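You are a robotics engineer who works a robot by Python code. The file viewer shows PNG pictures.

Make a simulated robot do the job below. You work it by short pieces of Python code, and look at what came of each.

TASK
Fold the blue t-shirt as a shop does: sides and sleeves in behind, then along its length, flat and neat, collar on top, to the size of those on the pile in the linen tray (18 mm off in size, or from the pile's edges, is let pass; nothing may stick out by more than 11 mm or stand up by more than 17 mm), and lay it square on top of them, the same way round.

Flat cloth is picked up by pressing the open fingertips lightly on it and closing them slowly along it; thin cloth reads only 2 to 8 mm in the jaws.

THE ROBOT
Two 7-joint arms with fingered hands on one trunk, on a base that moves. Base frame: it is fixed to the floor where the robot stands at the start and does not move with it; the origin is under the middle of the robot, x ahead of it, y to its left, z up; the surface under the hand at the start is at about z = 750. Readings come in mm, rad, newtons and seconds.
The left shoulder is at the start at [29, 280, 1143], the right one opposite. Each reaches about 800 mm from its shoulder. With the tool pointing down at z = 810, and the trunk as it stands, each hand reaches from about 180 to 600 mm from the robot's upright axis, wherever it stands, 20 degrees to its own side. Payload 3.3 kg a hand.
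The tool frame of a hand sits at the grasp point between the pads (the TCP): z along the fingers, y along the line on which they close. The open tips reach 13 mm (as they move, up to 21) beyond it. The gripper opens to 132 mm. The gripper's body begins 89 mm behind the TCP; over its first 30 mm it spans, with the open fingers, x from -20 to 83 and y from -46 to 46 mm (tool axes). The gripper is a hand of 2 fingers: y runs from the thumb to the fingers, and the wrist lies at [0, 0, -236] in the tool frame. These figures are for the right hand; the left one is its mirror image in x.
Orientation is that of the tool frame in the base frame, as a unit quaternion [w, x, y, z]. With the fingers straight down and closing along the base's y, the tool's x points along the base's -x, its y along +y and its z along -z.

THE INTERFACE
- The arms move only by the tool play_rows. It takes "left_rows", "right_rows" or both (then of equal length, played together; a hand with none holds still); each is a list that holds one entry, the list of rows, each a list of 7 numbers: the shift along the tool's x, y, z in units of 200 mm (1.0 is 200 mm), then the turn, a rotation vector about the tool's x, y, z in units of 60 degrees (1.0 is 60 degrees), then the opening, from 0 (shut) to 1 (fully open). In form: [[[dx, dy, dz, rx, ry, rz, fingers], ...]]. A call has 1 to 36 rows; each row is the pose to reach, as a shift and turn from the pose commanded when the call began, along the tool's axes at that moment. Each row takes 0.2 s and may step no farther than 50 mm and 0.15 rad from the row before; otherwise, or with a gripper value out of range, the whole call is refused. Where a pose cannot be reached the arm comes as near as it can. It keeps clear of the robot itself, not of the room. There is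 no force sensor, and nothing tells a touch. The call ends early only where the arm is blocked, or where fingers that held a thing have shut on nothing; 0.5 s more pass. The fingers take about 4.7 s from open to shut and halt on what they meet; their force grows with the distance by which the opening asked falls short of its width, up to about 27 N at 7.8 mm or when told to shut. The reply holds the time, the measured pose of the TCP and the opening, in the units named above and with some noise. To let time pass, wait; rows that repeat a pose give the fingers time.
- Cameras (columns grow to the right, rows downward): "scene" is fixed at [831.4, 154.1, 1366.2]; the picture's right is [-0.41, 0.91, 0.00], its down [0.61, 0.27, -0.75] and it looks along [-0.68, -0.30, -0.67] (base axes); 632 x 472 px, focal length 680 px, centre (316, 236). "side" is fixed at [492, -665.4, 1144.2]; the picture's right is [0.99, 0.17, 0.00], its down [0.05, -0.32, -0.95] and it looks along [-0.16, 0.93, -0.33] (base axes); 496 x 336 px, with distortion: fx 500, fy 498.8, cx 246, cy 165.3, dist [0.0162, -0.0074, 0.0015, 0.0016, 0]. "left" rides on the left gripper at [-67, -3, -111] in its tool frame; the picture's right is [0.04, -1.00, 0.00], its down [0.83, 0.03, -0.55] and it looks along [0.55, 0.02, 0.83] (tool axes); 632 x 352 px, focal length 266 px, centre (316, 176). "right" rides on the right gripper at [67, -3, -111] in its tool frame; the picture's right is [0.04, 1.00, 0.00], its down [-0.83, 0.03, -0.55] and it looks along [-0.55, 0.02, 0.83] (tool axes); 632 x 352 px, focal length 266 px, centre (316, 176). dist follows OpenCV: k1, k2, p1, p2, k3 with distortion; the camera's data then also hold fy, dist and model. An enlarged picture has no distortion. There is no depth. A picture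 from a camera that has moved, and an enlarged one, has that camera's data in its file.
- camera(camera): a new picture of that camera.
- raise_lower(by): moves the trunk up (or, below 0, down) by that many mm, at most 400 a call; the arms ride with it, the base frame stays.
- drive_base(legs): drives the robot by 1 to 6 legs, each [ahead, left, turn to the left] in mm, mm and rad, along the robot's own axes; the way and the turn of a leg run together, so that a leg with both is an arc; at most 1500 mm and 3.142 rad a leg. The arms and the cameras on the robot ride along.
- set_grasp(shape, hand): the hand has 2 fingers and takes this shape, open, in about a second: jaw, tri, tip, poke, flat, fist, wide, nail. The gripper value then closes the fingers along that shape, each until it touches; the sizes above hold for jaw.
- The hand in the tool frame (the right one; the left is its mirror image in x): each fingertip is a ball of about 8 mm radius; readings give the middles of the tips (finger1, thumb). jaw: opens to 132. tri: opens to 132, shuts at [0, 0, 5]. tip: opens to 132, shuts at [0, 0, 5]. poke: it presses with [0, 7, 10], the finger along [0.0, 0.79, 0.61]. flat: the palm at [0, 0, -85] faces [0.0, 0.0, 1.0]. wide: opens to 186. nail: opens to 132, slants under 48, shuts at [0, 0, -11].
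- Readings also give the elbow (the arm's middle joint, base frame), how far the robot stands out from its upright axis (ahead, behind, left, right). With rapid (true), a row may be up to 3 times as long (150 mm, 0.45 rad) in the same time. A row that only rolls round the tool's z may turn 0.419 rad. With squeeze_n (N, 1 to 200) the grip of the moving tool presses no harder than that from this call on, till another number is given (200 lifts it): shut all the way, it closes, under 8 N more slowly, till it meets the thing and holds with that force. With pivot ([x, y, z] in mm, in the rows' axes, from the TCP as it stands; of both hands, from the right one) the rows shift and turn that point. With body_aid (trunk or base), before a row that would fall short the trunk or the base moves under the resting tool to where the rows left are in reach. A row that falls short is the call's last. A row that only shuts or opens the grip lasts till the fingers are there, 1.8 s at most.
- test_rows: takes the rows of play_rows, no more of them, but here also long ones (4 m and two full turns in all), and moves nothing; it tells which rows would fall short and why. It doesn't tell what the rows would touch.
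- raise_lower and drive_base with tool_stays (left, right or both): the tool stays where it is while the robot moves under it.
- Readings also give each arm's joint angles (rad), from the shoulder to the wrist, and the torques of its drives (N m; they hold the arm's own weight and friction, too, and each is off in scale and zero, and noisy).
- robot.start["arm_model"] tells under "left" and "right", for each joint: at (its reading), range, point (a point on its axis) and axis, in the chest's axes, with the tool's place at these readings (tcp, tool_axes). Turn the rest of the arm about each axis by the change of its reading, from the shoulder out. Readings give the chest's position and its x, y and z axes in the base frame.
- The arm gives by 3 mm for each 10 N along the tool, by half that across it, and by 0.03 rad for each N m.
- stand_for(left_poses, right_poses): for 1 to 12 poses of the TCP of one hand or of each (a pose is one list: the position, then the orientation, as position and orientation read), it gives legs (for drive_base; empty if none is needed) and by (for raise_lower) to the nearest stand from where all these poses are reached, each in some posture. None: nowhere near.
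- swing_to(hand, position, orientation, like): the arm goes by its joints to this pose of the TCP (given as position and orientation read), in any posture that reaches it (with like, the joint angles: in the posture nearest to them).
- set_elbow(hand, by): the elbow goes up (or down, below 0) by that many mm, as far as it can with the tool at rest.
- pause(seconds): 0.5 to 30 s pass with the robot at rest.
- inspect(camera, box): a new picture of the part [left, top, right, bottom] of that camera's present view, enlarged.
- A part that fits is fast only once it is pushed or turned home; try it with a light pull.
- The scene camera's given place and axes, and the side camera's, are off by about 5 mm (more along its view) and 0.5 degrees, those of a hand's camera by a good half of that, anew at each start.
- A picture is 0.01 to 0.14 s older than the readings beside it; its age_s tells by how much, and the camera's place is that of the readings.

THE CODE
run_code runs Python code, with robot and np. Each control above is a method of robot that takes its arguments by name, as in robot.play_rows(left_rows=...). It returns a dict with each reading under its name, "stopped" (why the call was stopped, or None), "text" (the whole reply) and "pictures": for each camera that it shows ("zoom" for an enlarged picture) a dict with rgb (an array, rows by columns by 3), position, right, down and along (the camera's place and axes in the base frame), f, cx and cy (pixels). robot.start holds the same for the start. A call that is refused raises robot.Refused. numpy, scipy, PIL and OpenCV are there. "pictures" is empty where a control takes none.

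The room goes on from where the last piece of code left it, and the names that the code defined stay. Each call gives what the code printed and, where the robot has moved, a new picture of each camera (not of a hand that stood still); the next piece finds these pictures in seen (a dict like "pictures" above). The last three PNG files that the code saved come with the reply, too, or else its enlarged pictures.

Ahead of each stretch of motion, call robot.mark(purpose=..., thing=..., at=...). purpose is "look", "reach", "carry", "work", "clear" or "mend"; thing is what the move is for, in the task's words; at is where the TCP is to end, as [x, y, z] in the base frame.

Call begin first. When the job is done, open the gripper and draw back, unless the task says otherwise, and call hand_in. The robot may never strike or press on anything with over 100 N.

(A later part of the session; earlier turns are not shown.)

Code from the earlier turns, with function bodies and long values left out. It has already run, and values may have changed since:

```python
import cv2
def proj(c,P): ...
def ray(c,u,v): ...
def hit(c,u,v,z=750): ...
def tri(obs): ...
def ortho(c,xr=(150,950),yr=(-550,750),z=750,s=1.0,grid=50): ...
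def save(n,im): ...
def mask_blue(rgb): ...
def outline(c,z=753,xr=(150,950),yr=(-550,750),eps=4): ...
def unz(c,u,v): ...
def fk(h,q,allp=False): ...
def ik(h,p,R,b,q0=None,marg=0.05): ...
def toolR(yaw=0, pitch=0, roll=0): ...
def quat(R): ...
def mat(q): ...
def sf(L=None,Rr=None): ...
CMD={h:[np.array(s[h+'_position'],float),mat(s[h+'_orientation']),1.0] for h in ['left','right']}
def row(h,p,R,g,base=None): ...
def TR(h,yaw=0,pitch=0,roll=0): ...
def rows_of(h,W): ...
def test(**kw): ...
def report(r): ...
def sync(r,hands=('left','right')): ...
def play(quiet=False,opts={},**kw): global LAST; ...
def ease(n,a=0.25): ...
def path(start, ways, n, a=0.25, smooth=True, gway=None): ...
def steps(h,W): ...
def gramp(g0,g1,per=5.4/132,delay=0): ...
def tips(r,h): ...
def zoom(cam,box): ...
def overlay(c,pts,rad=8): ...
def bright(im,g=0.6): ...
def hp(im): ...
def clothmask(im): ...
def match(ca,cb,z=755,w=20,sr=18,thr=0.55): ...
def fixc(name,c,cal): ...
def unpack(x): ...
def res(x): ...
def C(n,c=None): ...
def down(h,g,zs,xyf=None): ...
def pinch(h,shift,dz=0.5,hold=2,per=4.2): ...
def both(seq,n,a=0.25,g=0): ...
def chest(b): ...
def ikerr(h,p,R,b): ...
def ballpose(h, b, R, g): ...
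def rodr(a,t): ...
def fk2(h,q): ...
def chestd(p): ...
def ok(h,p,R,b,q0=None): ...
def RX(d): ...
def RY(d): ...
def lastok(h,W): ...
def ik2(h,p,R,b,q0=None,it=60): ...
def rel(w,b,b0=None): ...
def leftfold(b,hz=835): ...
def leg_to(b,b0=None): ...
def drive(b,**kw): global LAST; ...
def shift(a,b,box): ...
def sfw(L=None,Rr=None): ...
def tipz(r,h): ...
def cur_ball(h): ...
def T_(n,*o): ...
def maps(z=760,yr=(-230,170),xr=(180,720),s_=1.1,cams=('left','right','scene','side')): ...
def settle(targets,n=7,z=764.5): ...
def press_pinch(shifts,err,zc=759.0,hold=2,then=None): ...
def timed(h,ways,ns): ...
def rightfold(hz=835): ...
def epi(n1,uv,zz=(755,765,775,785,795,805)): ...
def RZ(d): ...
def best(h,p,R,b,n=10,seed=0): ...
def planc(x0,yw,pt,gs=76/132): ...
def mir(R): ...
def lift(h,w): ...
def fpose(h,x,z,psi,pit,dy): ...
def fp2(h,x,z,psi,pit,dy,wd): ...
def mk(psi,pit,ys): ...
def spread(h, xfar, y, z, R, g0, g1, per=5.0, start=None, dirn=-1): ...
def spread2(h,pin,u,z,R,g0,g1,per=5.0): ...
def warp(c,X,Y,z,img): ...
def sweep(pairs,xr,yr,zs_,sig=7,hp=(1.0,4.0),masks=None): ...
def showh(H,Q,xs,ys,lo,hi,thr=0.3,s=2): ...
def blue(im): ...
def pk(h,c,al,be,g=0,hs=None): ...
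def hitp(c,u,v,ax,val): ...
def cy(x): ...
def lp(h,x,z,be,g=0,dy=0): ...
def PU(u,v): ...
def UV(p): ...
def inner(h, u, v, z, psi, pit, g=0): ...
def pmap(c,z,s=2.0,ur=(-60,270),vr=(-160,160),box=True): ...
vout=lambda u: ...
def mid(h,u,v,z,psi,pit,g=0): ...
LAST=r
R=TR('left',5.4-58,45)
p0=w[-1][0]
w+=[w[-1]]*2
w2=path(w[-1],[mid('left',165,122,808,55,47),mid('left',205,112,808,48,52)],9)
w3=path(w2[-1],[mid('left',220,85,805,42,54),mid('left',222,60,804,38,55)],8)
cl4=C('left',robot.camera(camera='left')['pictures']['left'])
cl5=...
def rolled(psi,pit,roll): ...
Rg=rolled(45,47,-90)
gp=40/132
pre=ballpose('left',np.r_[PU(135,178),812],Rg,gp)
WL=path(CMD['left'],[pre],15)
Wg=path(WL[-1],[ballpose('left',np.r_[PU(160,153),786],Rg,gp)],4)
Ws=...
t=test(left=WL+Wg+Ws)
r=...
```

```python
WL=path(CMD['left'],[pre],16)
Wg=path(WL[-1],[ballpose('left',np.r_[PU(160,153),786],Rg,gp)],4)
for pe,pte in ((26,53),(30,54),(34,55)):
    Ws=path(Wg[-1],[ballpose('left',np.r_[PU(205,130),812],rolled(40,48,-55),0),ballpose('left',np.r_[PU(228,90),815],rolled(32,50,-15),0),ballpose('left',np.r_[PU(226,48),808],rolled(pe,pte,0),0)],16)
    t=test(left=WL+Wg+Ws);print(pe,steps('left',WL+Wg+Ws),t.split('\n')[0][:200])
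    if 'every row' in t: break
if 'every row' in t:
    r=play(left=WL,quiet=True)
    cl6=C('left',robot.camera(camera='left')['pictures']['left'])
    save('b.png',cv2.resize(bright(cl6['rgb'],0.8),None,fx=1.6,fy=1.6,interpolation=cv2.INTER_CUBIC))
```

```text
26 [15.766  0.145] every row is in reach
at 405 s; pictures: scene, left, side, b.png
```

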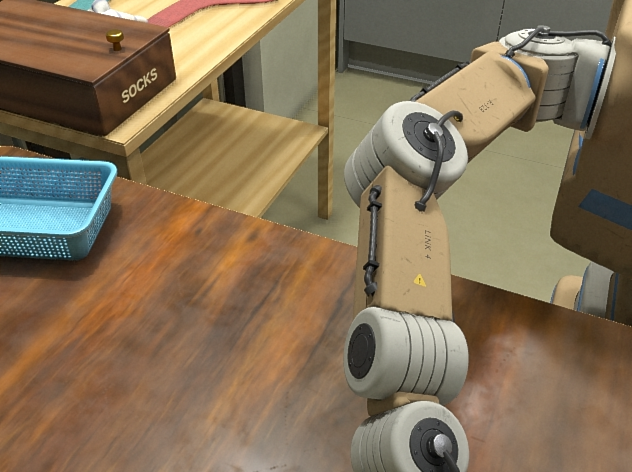

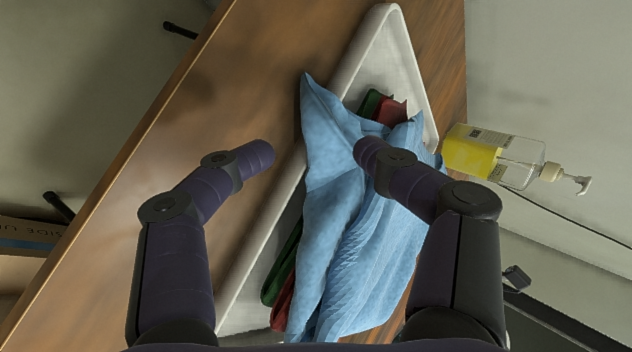

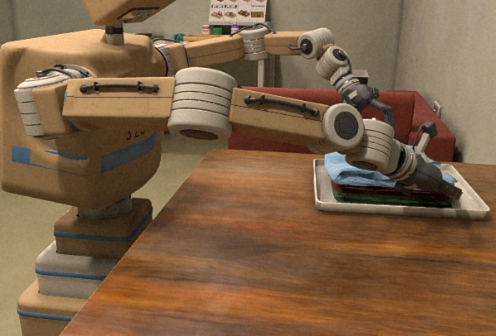

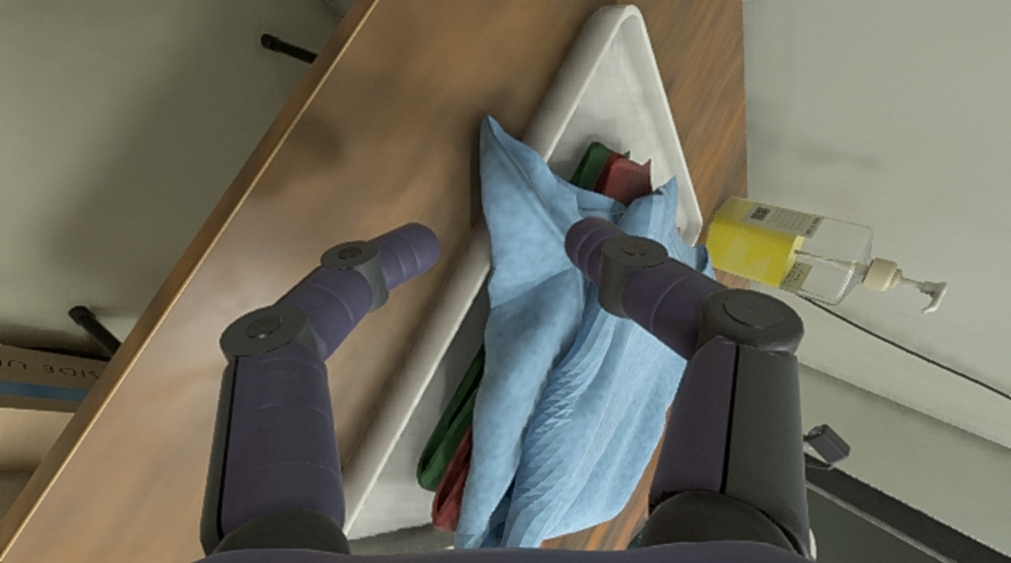

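```python
P,e=tri([(cl5,262,127),(cl6,305,72)]);print(P,UV(P),e)
# outer edge: points along it in this view against the earlier view's outline
edge5=np.array([(262,127),(268,131),(285,133),(307,134),(330,129),(352,125),(372,121)],float)
from scipy.spatial import cKDTree
E=np.concatenate([np.linspace(edge5[i],edge5[i+1],30) for i in range(len(edge5)-1)]);T_=cKDTree(E)
for uv in ((301,85),(301,105),(302,125),(306,145),(308,165)):
    b_=min(((T_.query(proj(cl5,hit(cl6,*uv,z=z)))[0],z) for z in np.arange(752,810,0.5)))
    print(uv,b_,np.round(UV(hit(cl6,*uv,z=b_[1]))))
for nm,(a,b) in {'red corner':((275,32),(385,98)),'rim corner':((193,33),(388,5))}.items():
    P,e=tri([(cl5,*a),(cl6,*b)]);print(nm,P,UV(P),e)
```

```text
[686.60077035 534.16305294 755.87331966] [187.32349952 158.23661405] [np.float64(0.4), np.float64(0.4)]
(301, 85) (0.18349099887352127, np.float64(758.5)) [178. 158.]
(301, 105) (0.3121382435829651, np.float64(764.5)) [165. 155.]
(302, 125) (0.33767506915880974, np.float64(770.0)) [153. 151.]
(306, 145) (0.26794595252134257, np.float64(778.0)) [141. 147.]
(308, 165) (0.17473739108355785, np.float64(780.0)) [130. 137.]
red corner [712.79395319 475.34756994 787.47525144] [207.86541019  97.21715999] [np.float64(1.8), np.float64(1.8)]
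rim corner [783.2981324  502.34646061 762.92463453] [280.59750942 117.46119924] [np.float64(1.0), np.float64(1.0)]
at 405 s; pictures: none, as the robot has not moved
```

```python
def lower(u,v,z,R,g):
    up=R[:,1]*np.sign(R[2,1]);return ballpose('left',np.r_[PU(u,v),z]+up*(g*66+8),R,g)
Rg=rolled(20,36,-90)
w=path(CMD['left'],[lower(112,172,775,rolled(28,39,-90),gp),lower(128,160,761.5,Rg,gp),lower(160,150,761.5,Rg,gp)],12,a=0.25)
for i in range(9):
    f=(i+1)/9;w.append(lower(160+2*f,150,761.5+5*f,Rg,max(gp*(1-f),0)))
w+=[w[-1]]*2
w+=path(w[-1],[lower(172,148,795,rolled(26,40,-85),0)],5,a=0.3)
t=test(left=w);print(steps('left',w),t)
if 'every row' in t:
    robot.mark(purpose='mend',thing='blue t-shirt, left flap tip',at=[float(x) for x in np.round(w[20][0])])
    r=play(left=w)
    save('b.png',cv2.resize(bright(zoom('left',(180,30,500,280))['rgb'],0.8),None,fx=1.6,fy=1.6,interpolation=cv2.INTER_CUBIC))
```

```text
[15.828  0.064] every row is in reach
left fingertips at the last pose, as now bent (base frame): [[657.0, 530.0, 782.0], [695.0, 510.0, 818.0]]
left [672.5 520.6 804.6] err [-2.3 -0.3  0.6] rot [-0.     0.002  0.   ] w 9.5 [[-0.1, 5.9, 3.8], [-0.3, -10.1, 2.1]] q [1.934, 0.148, -1.742, 0.775, -0.948, 0.054, -1.333] tq [18.64, 1.31, 5.28, -1.16, 0.78, -0.24, -0.14] elb [301.0, 674.0, 1025.0]
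right [720.1 235.6 805.3] err [ 0.1 -0.4 -0.5] rot [0. 0. 0.] w 4.8 [[-0.3, 3.2, 3.1], [0.0, -9.9, 4.0]] q [1.88, 0.36, -2.114, 0.909, -0.161, 0.26, -2.815] tq [17.14, 0.13, 4.64, -1.57, 1.11, -0.24, -0.09] elb [310.0, 19.0, 998.0]
t 411.4 stopped None base [-29.5, 366.3, 0.024] chest [7.8, 371.1, 968.3] [0.9884, 0.0235, -0.15]
at 411 s; pictures: scene, left, side, b.png
```

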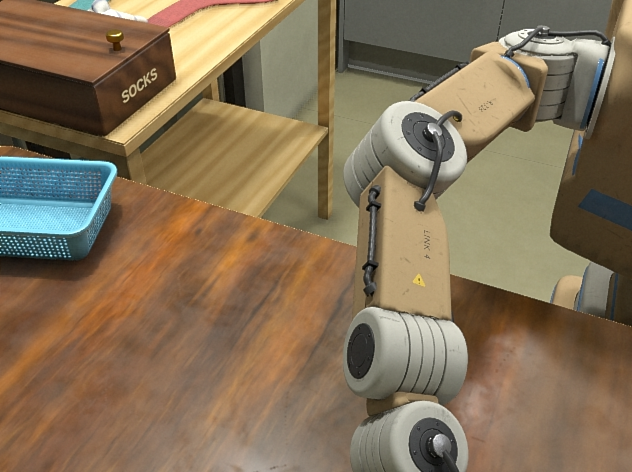

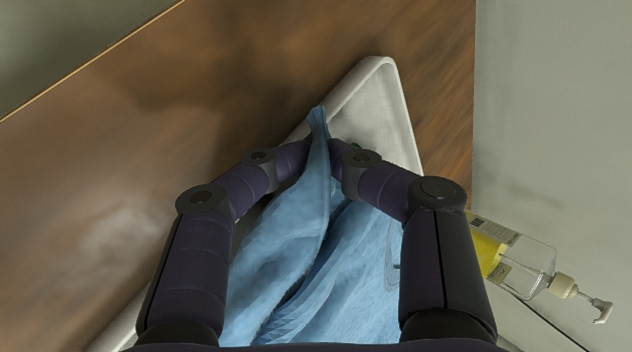

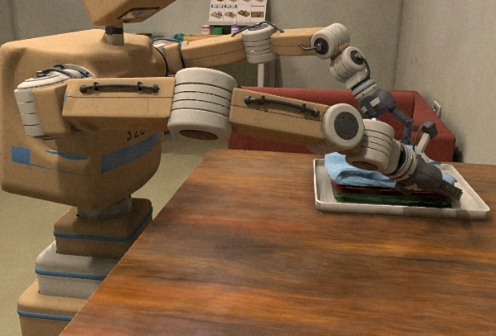

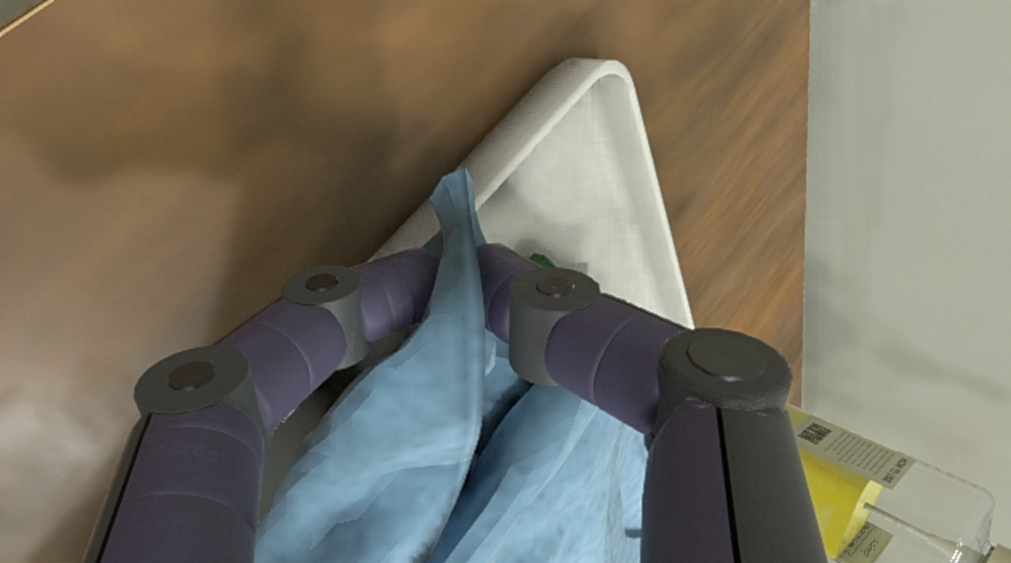

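```python
print(CMD)
for c in ('scene','side','left','right'):
    r=robot.camera(camera=c)
    seen[c]=r['pictures'][c]
from PIL import Image
Image.fromarray(seen['scene']['rgb']).save('/tmp/a_scene.png')
Image.fromarray(seen['left']['rgb']).save('/tmp/a_left.png')
Image.fromarray(seen['right']['rgb']).save('/tmp/a_right.png')
```

```text
{'left': [array([674.76954653, 520.85992852, 803.95295509]), array([[-0.41299896, -0.68366954,  0.60168747],
       [-0.90900678,  0.35008367, -0.22615945],
       [-0.05602263, -0.64034161, -0.76604444]]), 0.0], 'right': [array([720. , 236. , 805.8]), array([[ 0.38869509,  0.62178128,  0.67992953],
       [ 0.31325663, -0.78317959,  0.53712198],
       [ 0.86647932,  0.00421576, -0.49919516]]), 0.0]}
at 411 s; pictures: a_scene.png, a_left.png, a_right.png
```

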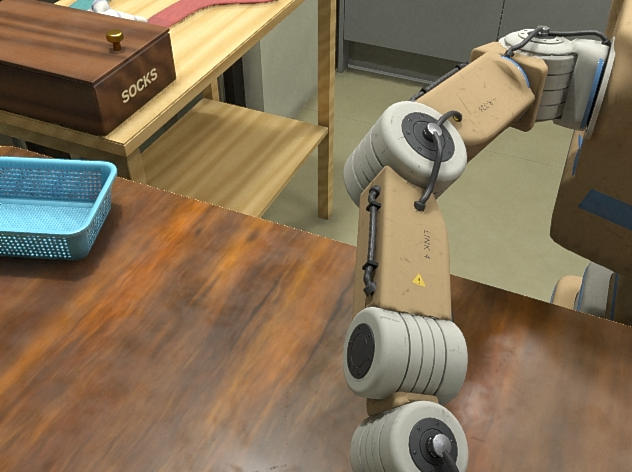

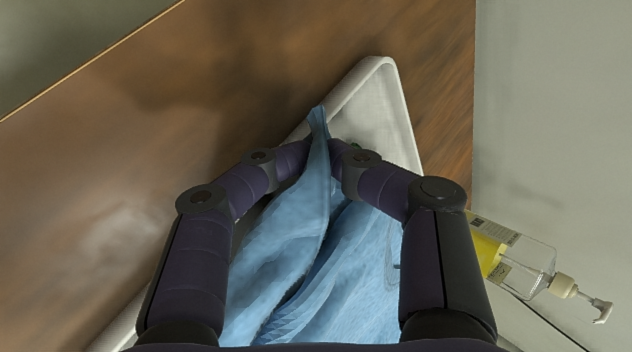

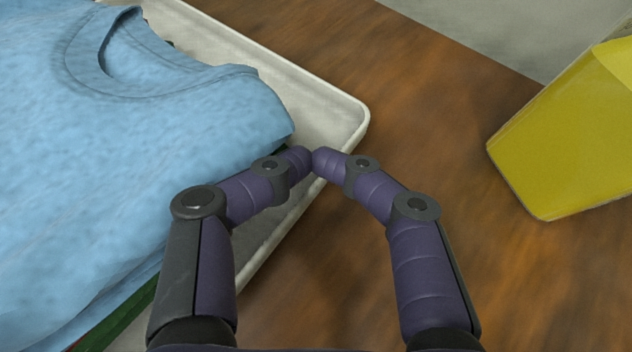

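```python
Image.fromarray(seen['side']['rgb']).resize((992,672),Image.BICUBIC).save('/tmp/a_side.png')
z=zoom('left',(170,60,470,350)); Image.fromarray(z['rgb']).save('/tmp/a_l.png')
z=zoom('right',(0,0,400,350)); Image.fromarray(z['rgb']).save('/tmp/a_r.png')
print(robot.start.keys())
```

```text
dict_keys(['stopped', 'text', 'time_s', 'left_position', 'left_orientation', 'left_gripper_width', 'left_shape', 'left_fingertips', 'left_joint angles', 'left_joint torques', 'left_elbow', 'right_position', 'right_orientation', 'right_gripper_width', 'right_shape', 'right_fingertips', 'right_joint angles', 'right_joint torques', 'right_elbow', 'trunk travel left (down, up)', 'robot x, y, heading', 'stands out', 'chest position', 'chest axes', 'pictures', 'arm_model'])
at 411 s; pictures: a_side.png, a_l.png, a_r.png
```

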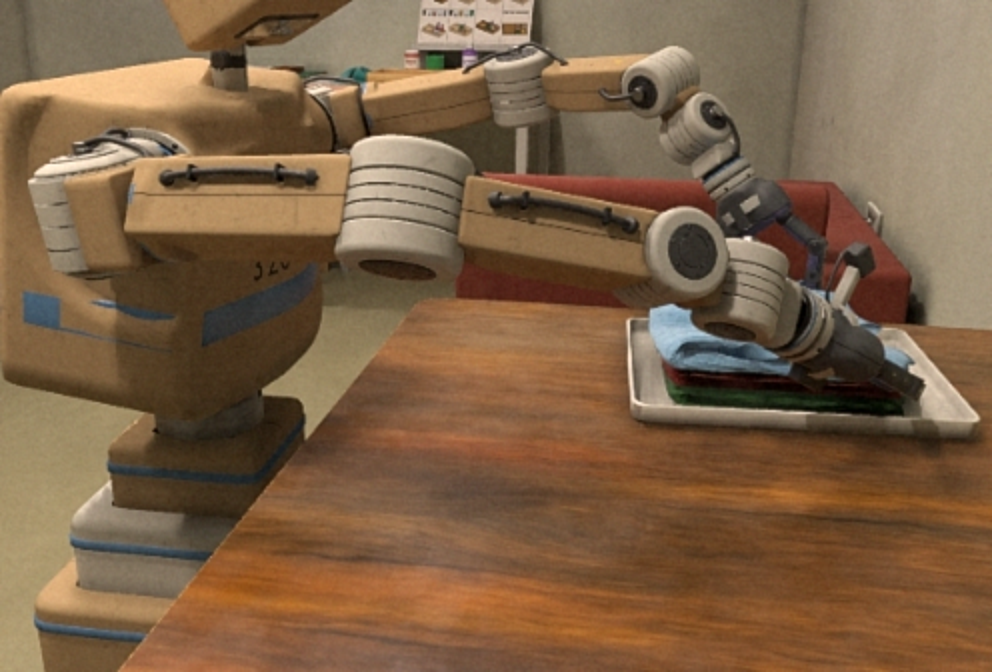

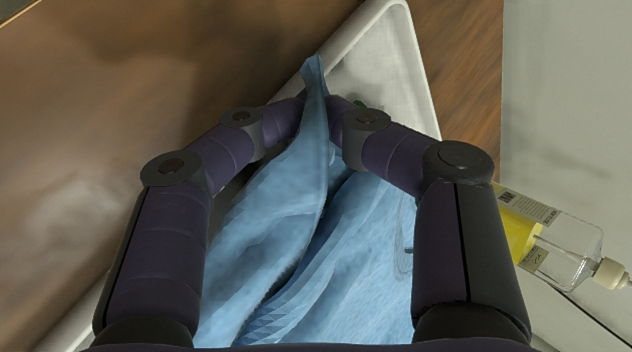

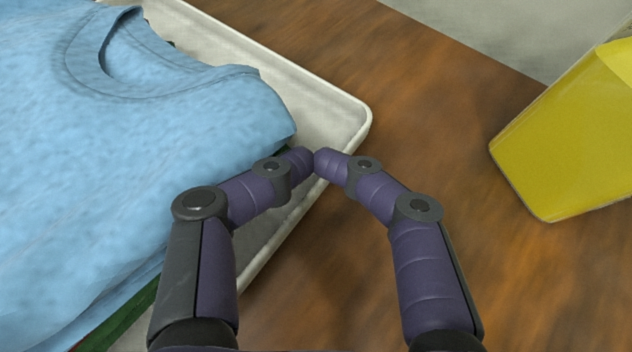

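```python
w1=ballpose('left',np.r_[PU(205,130),810],rolled(40,48,-55),0)
w2=ballpose('left',np.r_[PU(226,96),812],rolled(32,50,-17),0)
W=path(CMD['left'],[w1,w2],13)
t=test(left=W);print(t[:300])
if 'every row' in t:
    robot.mark(purpose='mend',thing="blue t-shirt's lower side flap",at=[float(x) for x in w2[0]])
    r=play(left=W)
```

```text
every row is in reach
left fingertips at the last pose, as now bent (base frame): [[729.0, 483.0, 812.0], [724.0, 468.0, 816.0]]
left [725.1 477.1 815.9] err [-2.4 -0.5  0.7] rot [ 0.001  0.003 -0.001] w 9.5 [[-0.1, 5.9, 3.8], [-0.3, -10.1, 2.1]] q [1.92, -0.044, -2.236, 0.501, -0.443, 0.391, -2.269] tq [18.9, 0.6, 3.17, -3.79, 0.84, -0.28, -0.12] elb [303.0, 624.0, 1008.0]
right [720.1 235.4 805.3] err [ 0.1 -0.6 -0.5] rot [0. 0. 0.] w 6.5 [[-0.3, 3.2, 3.1], [-0.9, -12.3, 2.9]] q [1.88, 0.36, -2.114, 0.911, -0.161, 0.26, -2.815] tq [17.23, 0.24, 4.71, -1.56, 1.11, -0.23, -0.1] elb [310.0, 19.0, 998.0]
t 415.2 stopped None base [-29.5, 366.3, 0.024] chest [7.8, 370.9, 968.3] [0.9884, 0.0235, -0.1501]
at 415 s; pictures: scene, left, side
```

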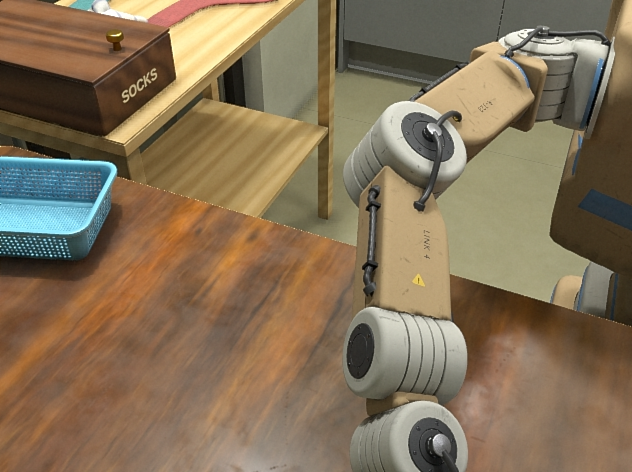

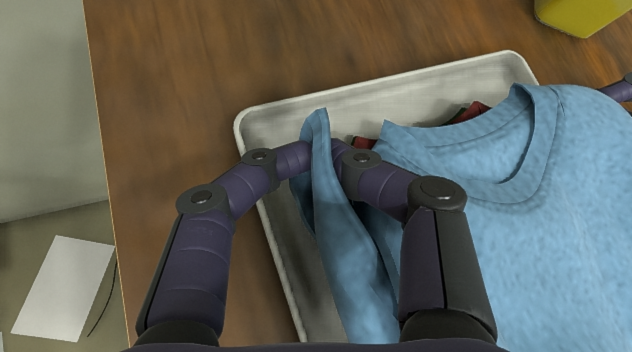

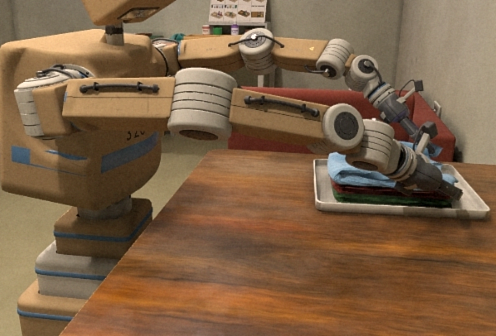

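```python
cl=C('left',robot.camera(camera='left')['pictures']['left']);cr=C('right',robot.camera(camera='right')['pictures']['right'])
save('a.png',np.hstack([pmap(cl,810,ur=(40,290)),pmap(cr,810,ur=(40,290))]))
z=zoom('left',(220,70,560,352)); save('b.png',cv2.resize(z['rgb'],None,fx=2,fy=2,interpolation=cv2.INTER_CUBIC))
z=zoom('side',(310,110,496,230)); save('c.png',cv2.resize(z['rgb'],None,fx=2,fy=2,interpolation=cv2.INTER_CUBIC))
```

```text
at 416 s; pictures: a.png, b.png, c.png
```

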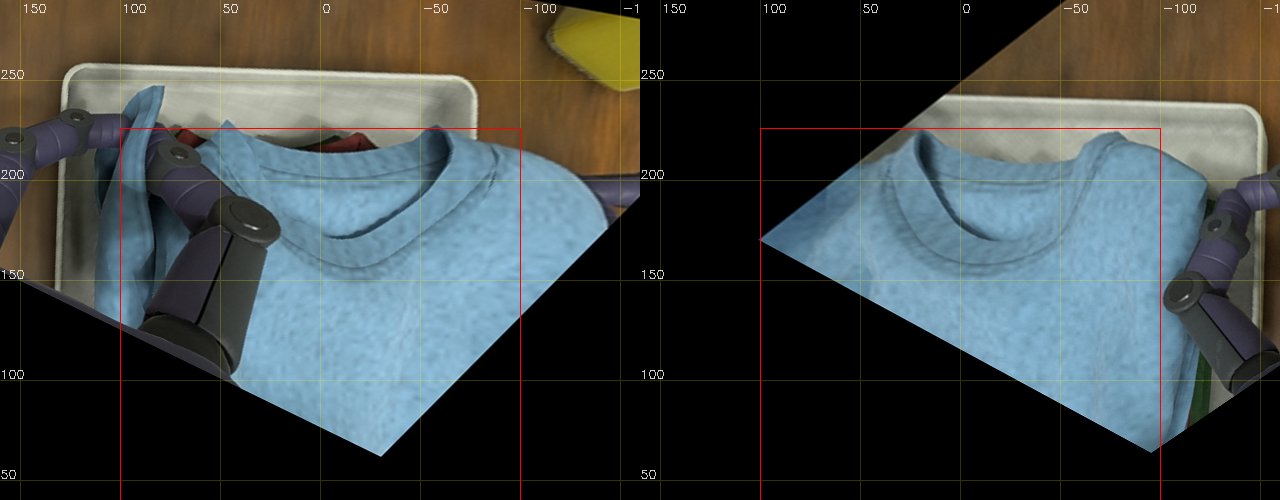

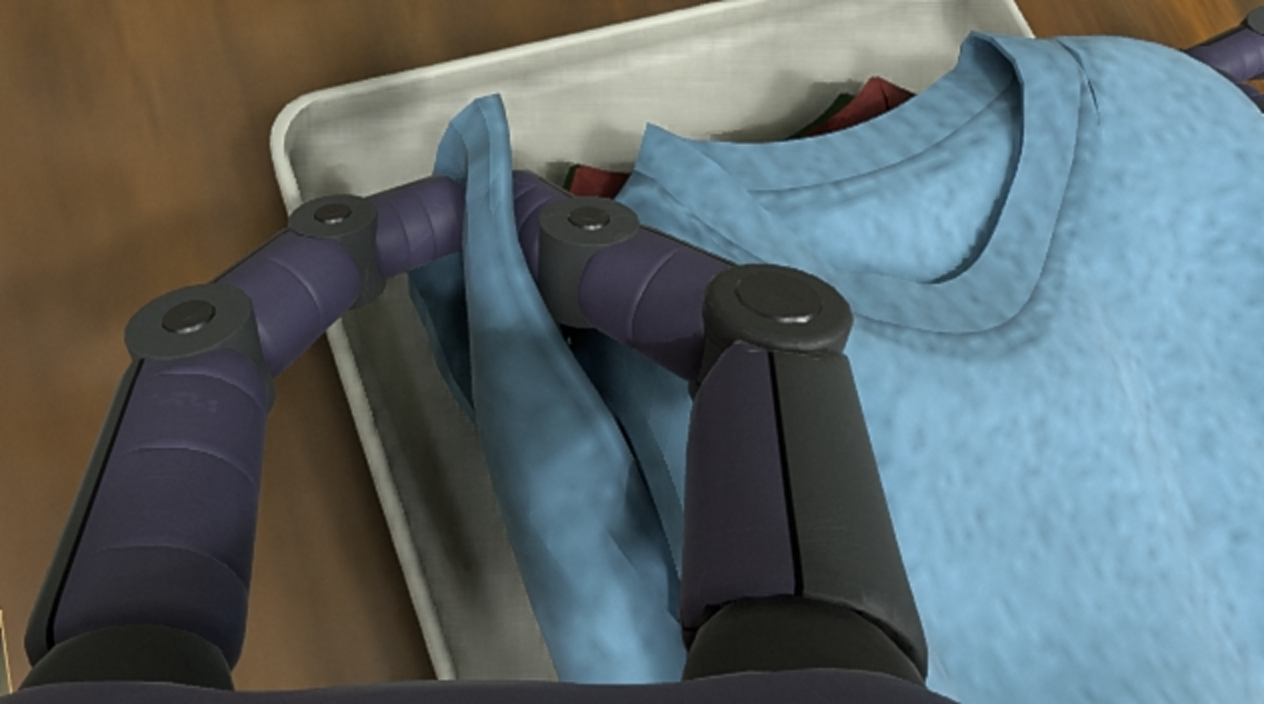

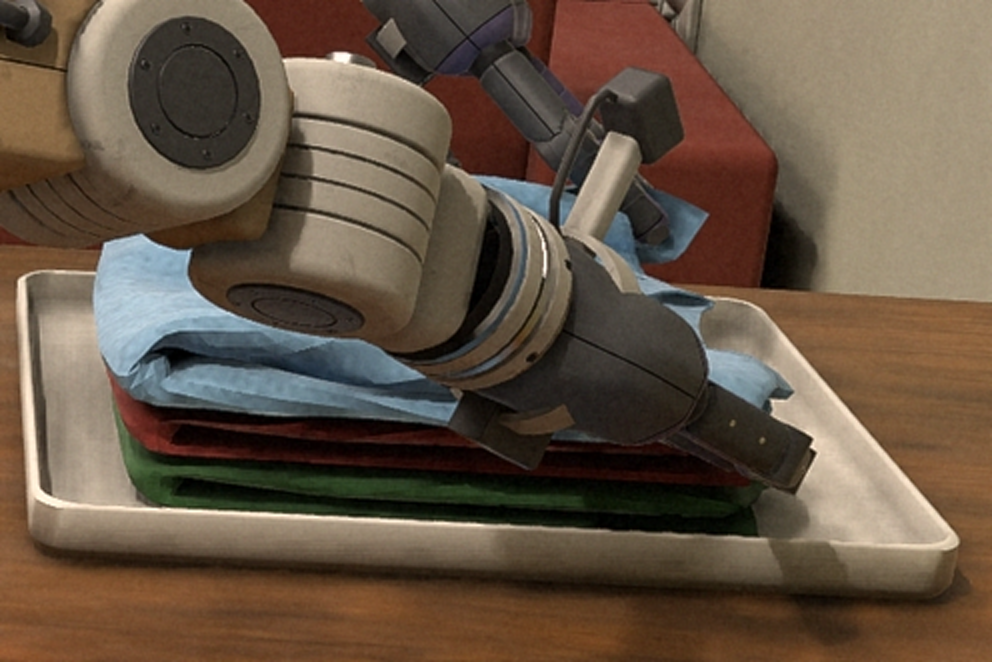

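```python
def handpts(h,pose):
    p,R,g=pose;s=1 if h=='right' else -1;o=g*66
    P=[]
    for sg in (1,-1):
        ch=np.array([[0,sg*(8+o),5],[0,sg*(24+o*0.8),-17],[0,sg*(40+o*0.55),-47],[0,sg*33,-92]],float)
        for a,b in zip(ch[:-1],ch[1:]):
            for t in np.linspace(0,1,4): P.append(np.r_[a+(b-a)*t,12])
    for z in (-110,-140,-170,-200,-236): P.append([0,0,z,45])
    P.append([s*67,-3,-115,22]);P.append([s*45,-3,-125,15])
    P=np.array(P,float);return p+P[:,:3]@R.T,P[:,3]
def gap(pl,pr):
    A,ra=handpts('left',pl);B,rb=handpts('right',pr)
    return (np.linalg.norm(A[:,None]-B[None],axis=2)-ra[:,None]-rb[None]).min()
for psi in (40,50,56):
  for pit in (45,52):
    wl=ballpose('left',np.r_[PU(205,148),806],rolled(psi,pit,-15),0)
    W=path(CMD['left'],[wl],8);t=test(left=W)
    print(psi,pit,t[:90].replace('\n',' '),round(gap(wl,mid('right',172,72,803,30,52,0.4))))
for psi in (20,30,40):
  for pit in (45,52,60):
    w1=mid('right',190,-120,850,33,58,0.1);w2=mid('right',172,68,850,psi,pit,0.4);w3=mid('right',172,72,803,psi,pit,0.4)
    W=path(CMD['right'],[w1,w2,w3],16);t=test(right=W)
    print(psi,pit,t[:150].replace('\n',' '))
```

```text
40 45 every row is in reach left fingertips at the last pose, as now bent (base frame): [[704.0, 26
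40 52 every row is in reach left fingertips at the last pose, as now bent (base frame): [[704.0, 26
50 45 every row is in reach left fingertips at the last pose, as now bent (base frame): [[705.0, 28
50 52 every row is in reach left fingertips at the last pose, as now bent (base frame): [[705.0, 29
56 45 left hand would fall short: row 6, 7, 8 (row 6: joint 3 at its end (1 is at the shoulder); 30
56 52 every row is in reach left fingertips at the last pose, as now bent (base frame): [[706.0, 31
20 45 right hand would fall short: row 10, 11, 12, 13, 14, 15, 16 (row 10: the arm would meet the robot's body; short by 8.0 mm and 0.017 rad; no clear post
20 52 right hand would fall short: row 12, 13, 14, 15, 16 (row 12: the arm would meet the robot's body; short by 11.0 mm and 0.035 rad; the last pose is in 
20 60 every row is in reach right fingertips at the last pose, as now bent (base frame): [[679.0, 444.0, 803.0], [674.0, 452.0, 804.0]]
30 45 right hand would fall short: row 11, 12, 13, 14, 15, 16 (row 11: the arm would meet the robot's body; short by 20.0 mm and 0.035 rad; no clear posture
30 52 right hand would fall short: row 13 (row 13: the arm would meet the robot's body; short by 7.0 mm and 0.0 rad; another posture of the arm reaches the 
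30 60 every row is in reach right fingertips at the last pose, as now bent (base frame): [[680.0, 444.0, 803.0], [673.0, 451.0, 804.0]]
40 45 right hand would fall short: row 11, 12, 13, 14, 15, 16 (row 11: joint 3 at its end (1 is at the shoulder); short by 19.0 mm and 0.035 rad; no clear p
40 52 every row is in reach right fingertips at the last pose, as now bent (base frame): [[680.0, 444.0, 804.0], [673.0, 450.0, 804.0]]
40 60 every row is in reach right fingertips at the last pose, as now bent (base frame): [[680.0, 444.0, 803.0], [673.0, 450.0, 804.0]]
at 416 s; pictures: scene, side
```

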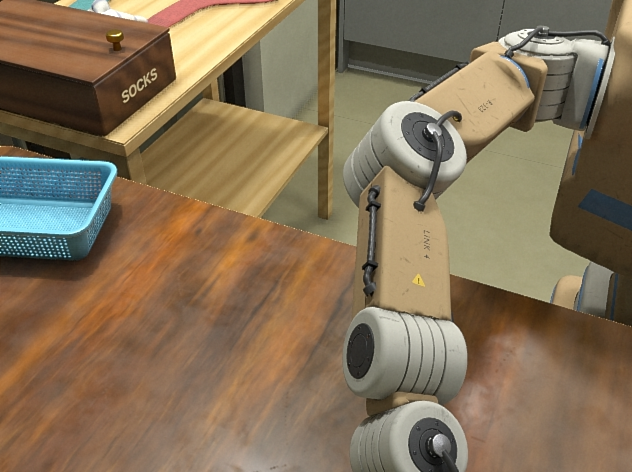

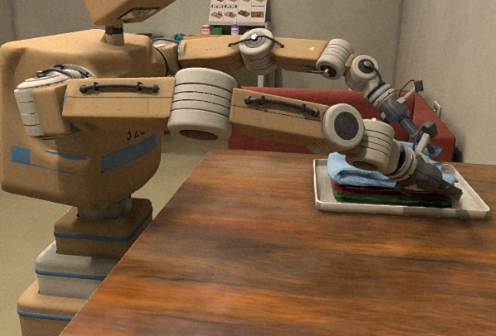

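```python
for psi,pit in ((34,54),(38,52),(42,50),(45,48)):
    w1=mid('right',190,-120,850,33,58,0.1);w2=mid('right',172,68,850,psi,pit,0.4);w3=mid('right',176,72,803,psi,pit,0.4)
    w4=mid('right',168,60,850,psi,pit+5,0);w5=mid('right',145,25,892,psi,pit+10,0)
    W=path(CMD['right'],[w1,w2,w3],16);W+=path(w3,[w4,w5],8);t=test(right=W)
    print(psi,pit,t[:150].replace('\n',' '))
    for ps in (40,50):
        print('  gap',[round(gap(ballpose('left',np.r_[PU(215,v),815],rolled(ps,50,0),0),w5)) for v in (100,70,50,35)])
```

```text
34 54 every row is in reach right fingertips at the last pose, as now bent (base frame): [[657.0, 394.0, 892.0], [650.0, 401.0, 893.0]]
  gap [55, 31, 16, 3]
  gap [63, 40, 25, 14]
38 52 right hand would fall short: row 15, 16 (row 15: the arm would meet the robot's body; short by 12.0 mm and 0.0 rad; another posture of the arm reaches
  gap [55, 32, 16, 4]
  gap [63, 40, 26, 15]
42 50 right hand would fall short: row 12, 13, 14, 15, 16, 17 (row 12: the arm is stretched; short by 8.0 mm and 0.017 rad; another posture of the arm reach
  gap [56, 32, 17, 4]
  gap [64, 41, 26, 15]
45 48 right hand would fall short: row 11, 12, 13, 14, 15, 16, 17, 18, 19 (row 11: joint 3 at its end (1 is at the shoulder); short by 10.0 mm and 0.017 rad
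  gap [56, 32, 17, 5]
  gap [64, 41, 26, 15]
at 416 s; pictures: scene, side
```

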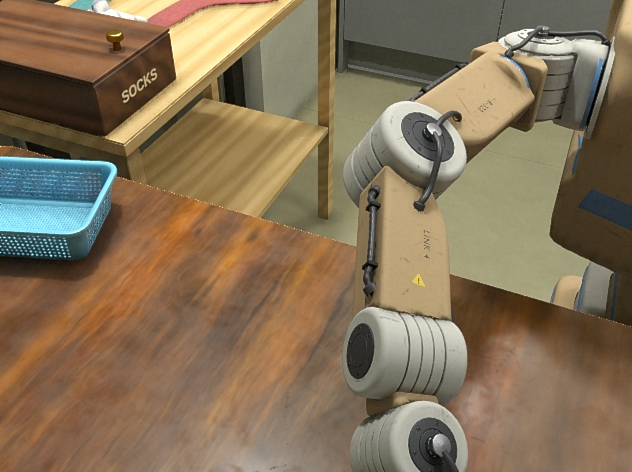

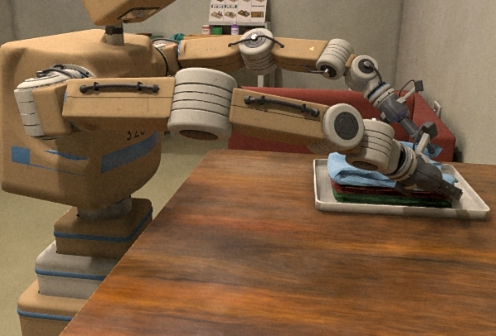

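```python
wl=ballpose('left',np.r_[PU(205,146),807],rolled(48,52,-17),0)
w1=mid('right',190,-122,848,33,58,0.1);w2=mid('right',168,52,850,34,56,0.42)
n=15
WR=path(CMD['right'],[w1,w2],n,gway=gramp(0,0.42));WL=path(CMD['left'],[wl],9);WL+= [WL[-1]]*(n-9)
t=test(left=WL,right=WR);print(t[:300])
if t.count('every row')>=1 and 'short' not in t:
    robot.mark(purpose='mend',thing="blue t-shirt's collar half, left corner",at=[float(x) for x in w2[0]])
    r=play(left=WL,right=WR)
    cl=C('left',robot.camera(camera='left')['pictures']['left']);cr=C('right',robot.camera(camera='right')['pictures']['right'])
    save('a.png',np.hstack([pmap(cl,805,ur=(20,270),vr=(-120,200)),pmap(cr,805,ur=(20,270),vr=(-120,200))]))
```

```text
every row is in reach
left fingertips at the last pose, as now bent (base frame): [[705.0, 530.0, 807.0], [696.0, 517.0, 811.0]]
right fingertips at the last pose, as now bent (base frame): [[678.0, 423.0, 851.0], [671.0, 431.0, 851.0]]
left [700.3 526.6 810.2] err [-2.2  0.3  0.1] rot [-0.002 -0.004  0.003] w 9.5 [[-0.3, 6.2, 1.4], [-0.3, -10.1, 2.1]] q [1.934, 0.243, -2.211, 0.731, -0.232, 0.532, -2.503] tq [18.84, 0.18, 5.0, -3.42, 0.94, -0.2, -0.12] elb [299.0, 707.0, 1012.0]
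right [675.2 422.7 852.2] err [ 1.  -1.2 -0.6] rot [0.004 0.001 0.001] w 54.7 [[0.0, 36.1, 4.9], [0.0, -36.2, 6.0]] q [2.004, -0.063, -2.058, 0.819, -0.426, 0.155, -2.58] tq [16.54, 1.22, 3.72, -2.21, 1.07, -0.28, -0.14] elb [308.0, 141.0, 1036.0]
t 420.2 stopped None base [-29.5, 366.3, 0.024] chest [7.6, 372.2, 968.3] [0.9884, 0.0233, -0.15]
at 420 s; pictures: scene, right, left, side, a.png
```

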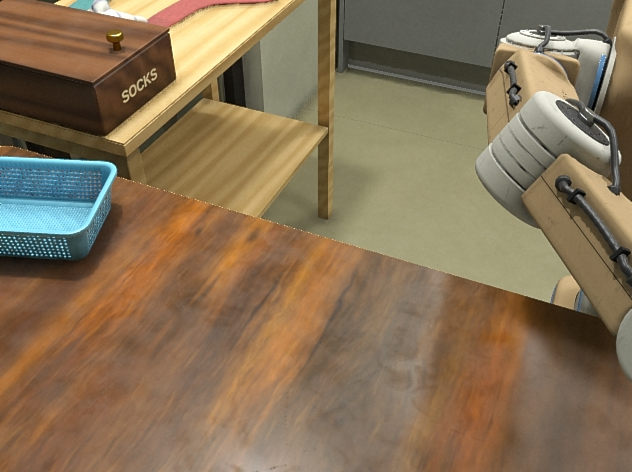

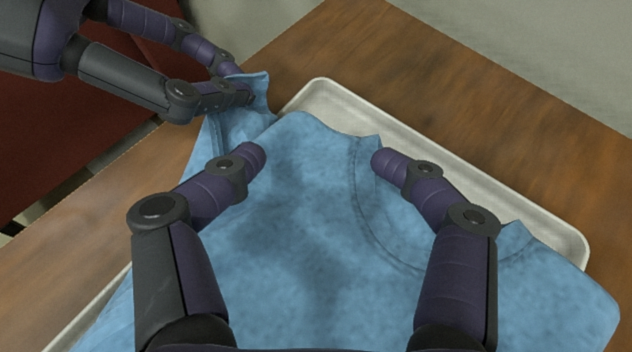

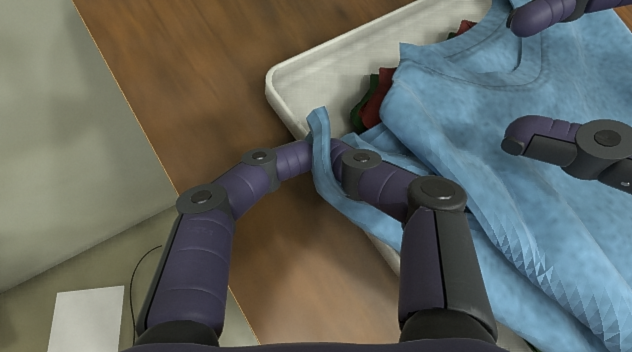

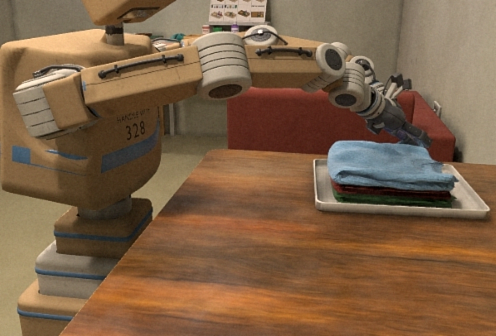

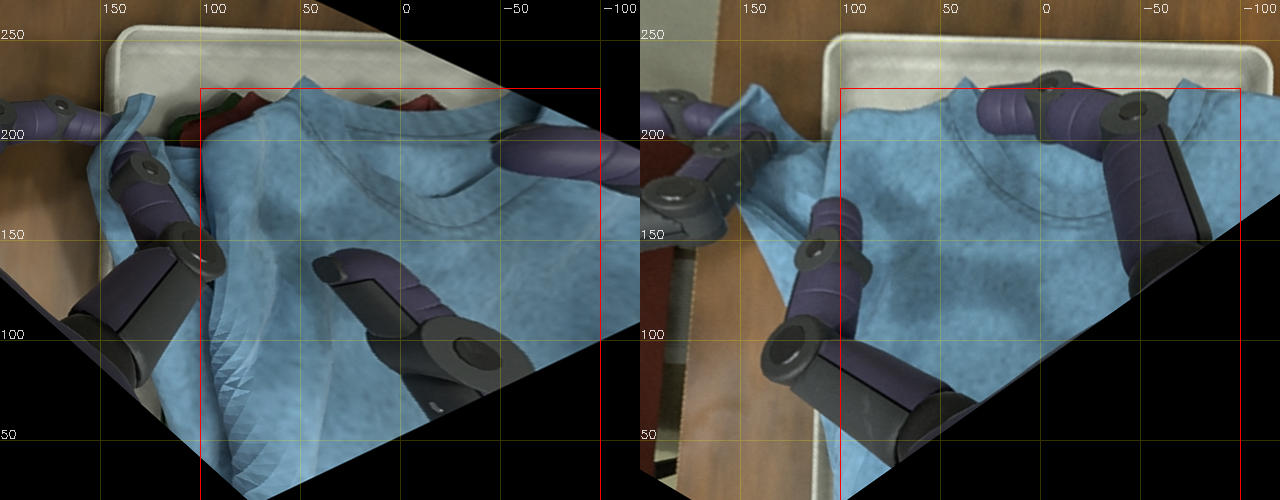

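```python
z=zoom('left',(300,20,632,352)); a=cv2.resize(z['rgb'],None,fx=1.8,fy=1.8,interpolation=cv2.INTER_CUBIC);save('a.png',bright(a) if False else a)
z=zoom('side',(305,110,496,230)); save('c.png',cv2.resize(z['rgb'],None,fx=2,fy=2,interpolation=cv2.INTER_CUBIC))
H,Q,xs,ys=sweep([(cl,cr)],(560,760),(330,530),np.arange(780,845,1.0),masks=blue)
save('b.png',showh(H,Q,xs,ys,790,840,s=3))
print(cl['position'],UV(cl['position']),cr['position'],UV(cr['position']))
```

```text
[672.29467009 573.22459424 931.59062714] [176.75690601 198.47112181] [628.86764716 388.0531717  975.93497635] [116.0964435   18.20834048]
at 420 s; pictures: a.png, c.png, b.png
```

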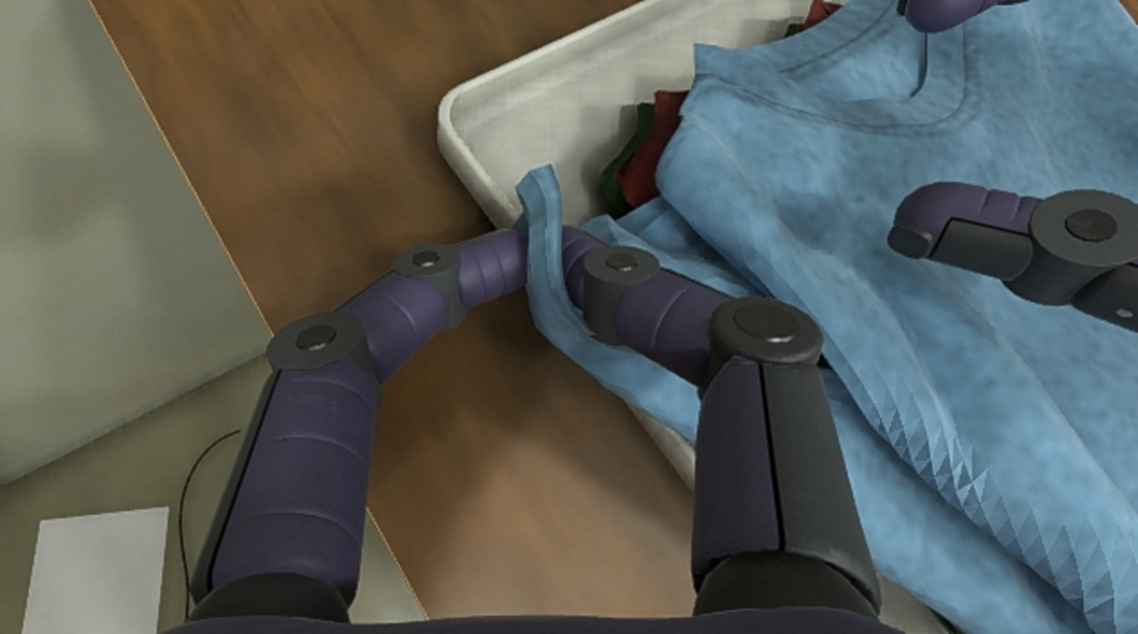

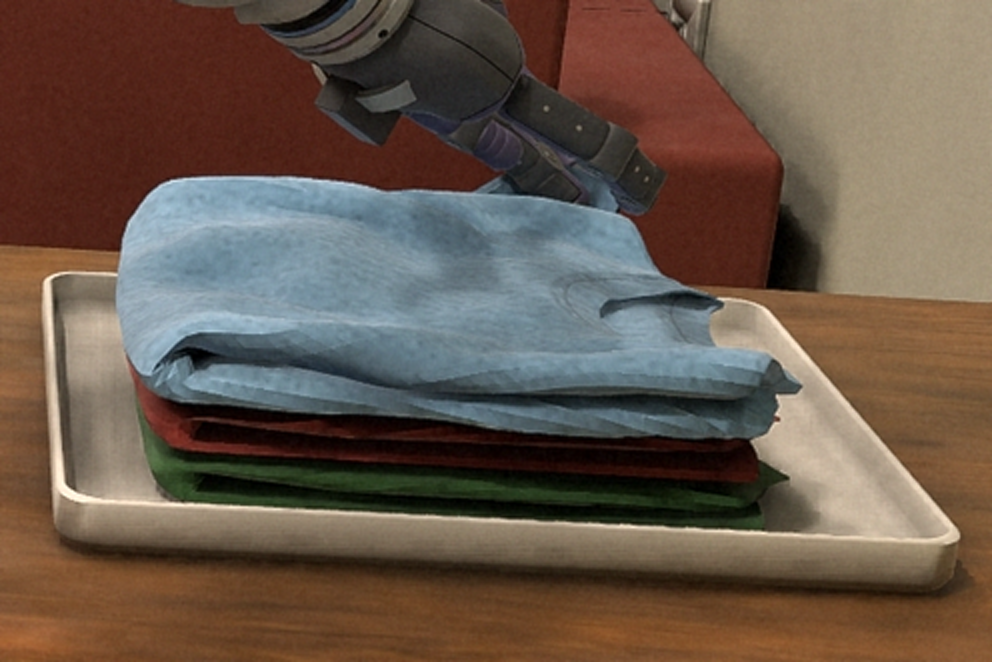

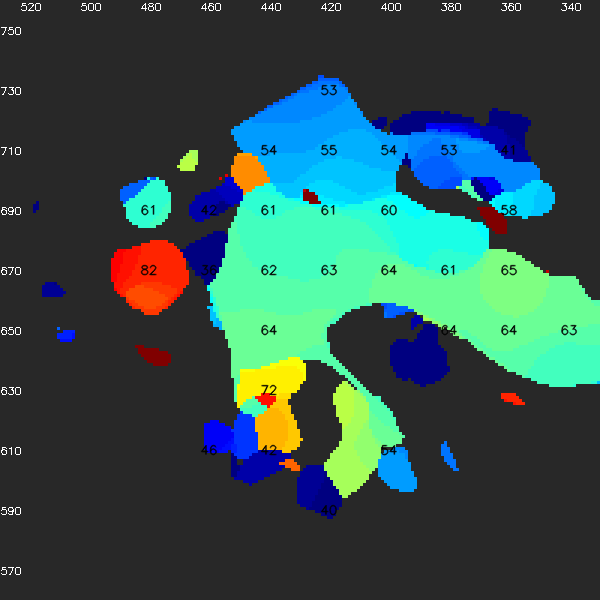

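```python
def rrolled(psi,pit,roll): return TR('right',5.4+psi,pit)@RZ(roll)
def pinpose(h,pin,R,g,side):
    # the tip on 'side' (+1: left, -1: right, by base y) stays at pin=(u,v,z)
    c=R[:,1]*np.sign(R[1,1])
    return ballpose(h,np.r_[PU(pin[0],pin[1]),pin[2]]-side*c*(g*66+8.3),R,g)
def tipsUV(pose):
    p,R,g=pose;o=[]
    for s in (1,-1):
        q=p+5*R[:,2]+s*R[:,1]*(g*66+8.3);o.append(np.r_[UV(q),q[2]].round(0).tolist())
    return o
for roll in (-18,18):
    R=rrolled(34,56,roll);w=pinpose('right',(191,75,816),R,0.24,-1);print(roll,tipsUV(w),tipsUV(pinpose('right',(191,75,816),R,0,-1)),gap(CMD['left'],w))
    for wl in (CMD['left'],ballpose('left',np.r_[PU(210,150),809],rolled(55,53,-17),0),ballpose('left',np.r_[PU(210,150),809],rolled(52,53,-40),0)):
        WR=path(CMD['right'],[w],8);WL=path(CMD['left'],[wl],8)
        print('   ',round(gap(wl,w)),test(left=WL,right=WR)[:160].replace('\n',' '))
```

```text
-18 [[191.0, 75.0, 816.0], [158.0, 108.0, 804.0]] [[191.0, 75.0, 816.0], [180.0, 86.0, 812.0]] 20.242395886670735
    20 every row is in reach left fingertips at the last pose, as now bent (base frame): [[704.0, 531.0, 808.0], [696.0, 517.0, 811.0]] right fingertips at the last po
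    29 every row is in reach left fingertips at the last pose, as now bent (base frame): [[710.0, 535.0, 810.0], [700.0, 523.0, 813.0]] right fingertips at the last po
    33 every row is in reach left fingertips at the last pose, as now bent (base frame): [[708.0, 535.0, 808.0], [703.0, 522.0, 816.0]] right fingertips at the last po
18 [[191.0, 75.0, 816.0], [172.0, 118.0, 828.0]] [[191.0, 75.0, 816.0], [185.0, 90.0, 820.0]] -0.03559891556651351
    0 right hand would fall short: row 6, 7, 8 (row 6: the arm would meet the robot's body; short by 5.0 mm and 0.035 rad; no clear posture reaches the last pose from
    8 right hand would fall short: row 6, 7, 8 (row 6: the arm would meet the robot's body; short by 5.0 mm and 0.035 rad; no clear posture reaches the last pose from
    10 right hand would fall short: row 6, 7, 8 (row 6: the arm would meet the robot's body; short by 5.0 mm and 0.035 rad; no clear posture reaches the last pose from
at 420 s; pictures: scene, side
```

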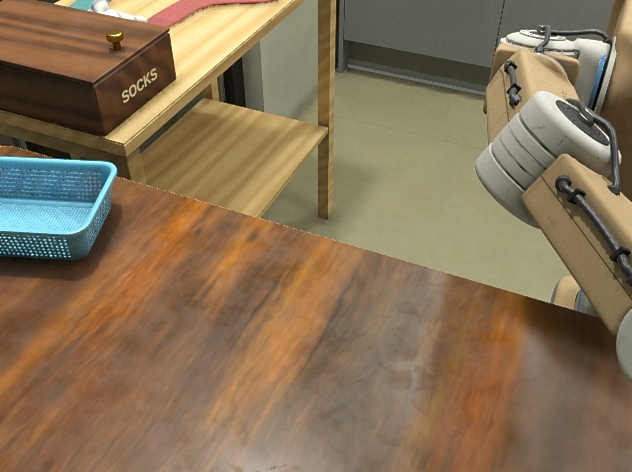

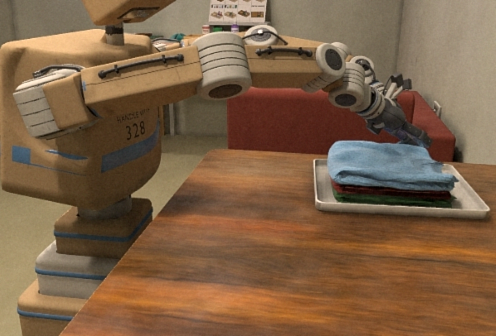

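```python
R=rrolled(33,56,-15);pin=(192,77,815);w=pinpose('right',pin,R,0.27,-1);print(tipsUV(w),gap(CMD['left'],w))
wa=(w[0]+np.array([-2,0,20]),R,0.28)
WR=path(CMD['right'],[wa,w],9,gway=gramp(0.42,0.27))
t=test(right=WR);print(t[:120])
if 'every row' in t:
    robot.mark(purpose='mend',thing="blue t-shirt's collar half, left corner",at=[float(x) for x in w[0]])
    r=play(right=WR)
    z=zoom('left',(300,20,632,352)); save('a.png',cv2.resize(z['rgb'],None,fx=1.8,fy=1.8,interpolation=cv2.INTER_CUBIC))
    z=zoom('right',(140,40,460,260)); save('b.png',cv2.resize(z['rgb'],None,fx=1.8,fy=1.8,interpolation=cv2.INTER_CUBIC))
```

```text
[[192.0, 77.0, 815.0], [158.0, 115.0, 804.0]] 15.63256471779377
right hand would fall short: row 7, 8, 9 (row 7: the arm would meet the robot's body; short by 9.0 mm and 0.017 rad; the
at 420 s; pictures: scene, side
```

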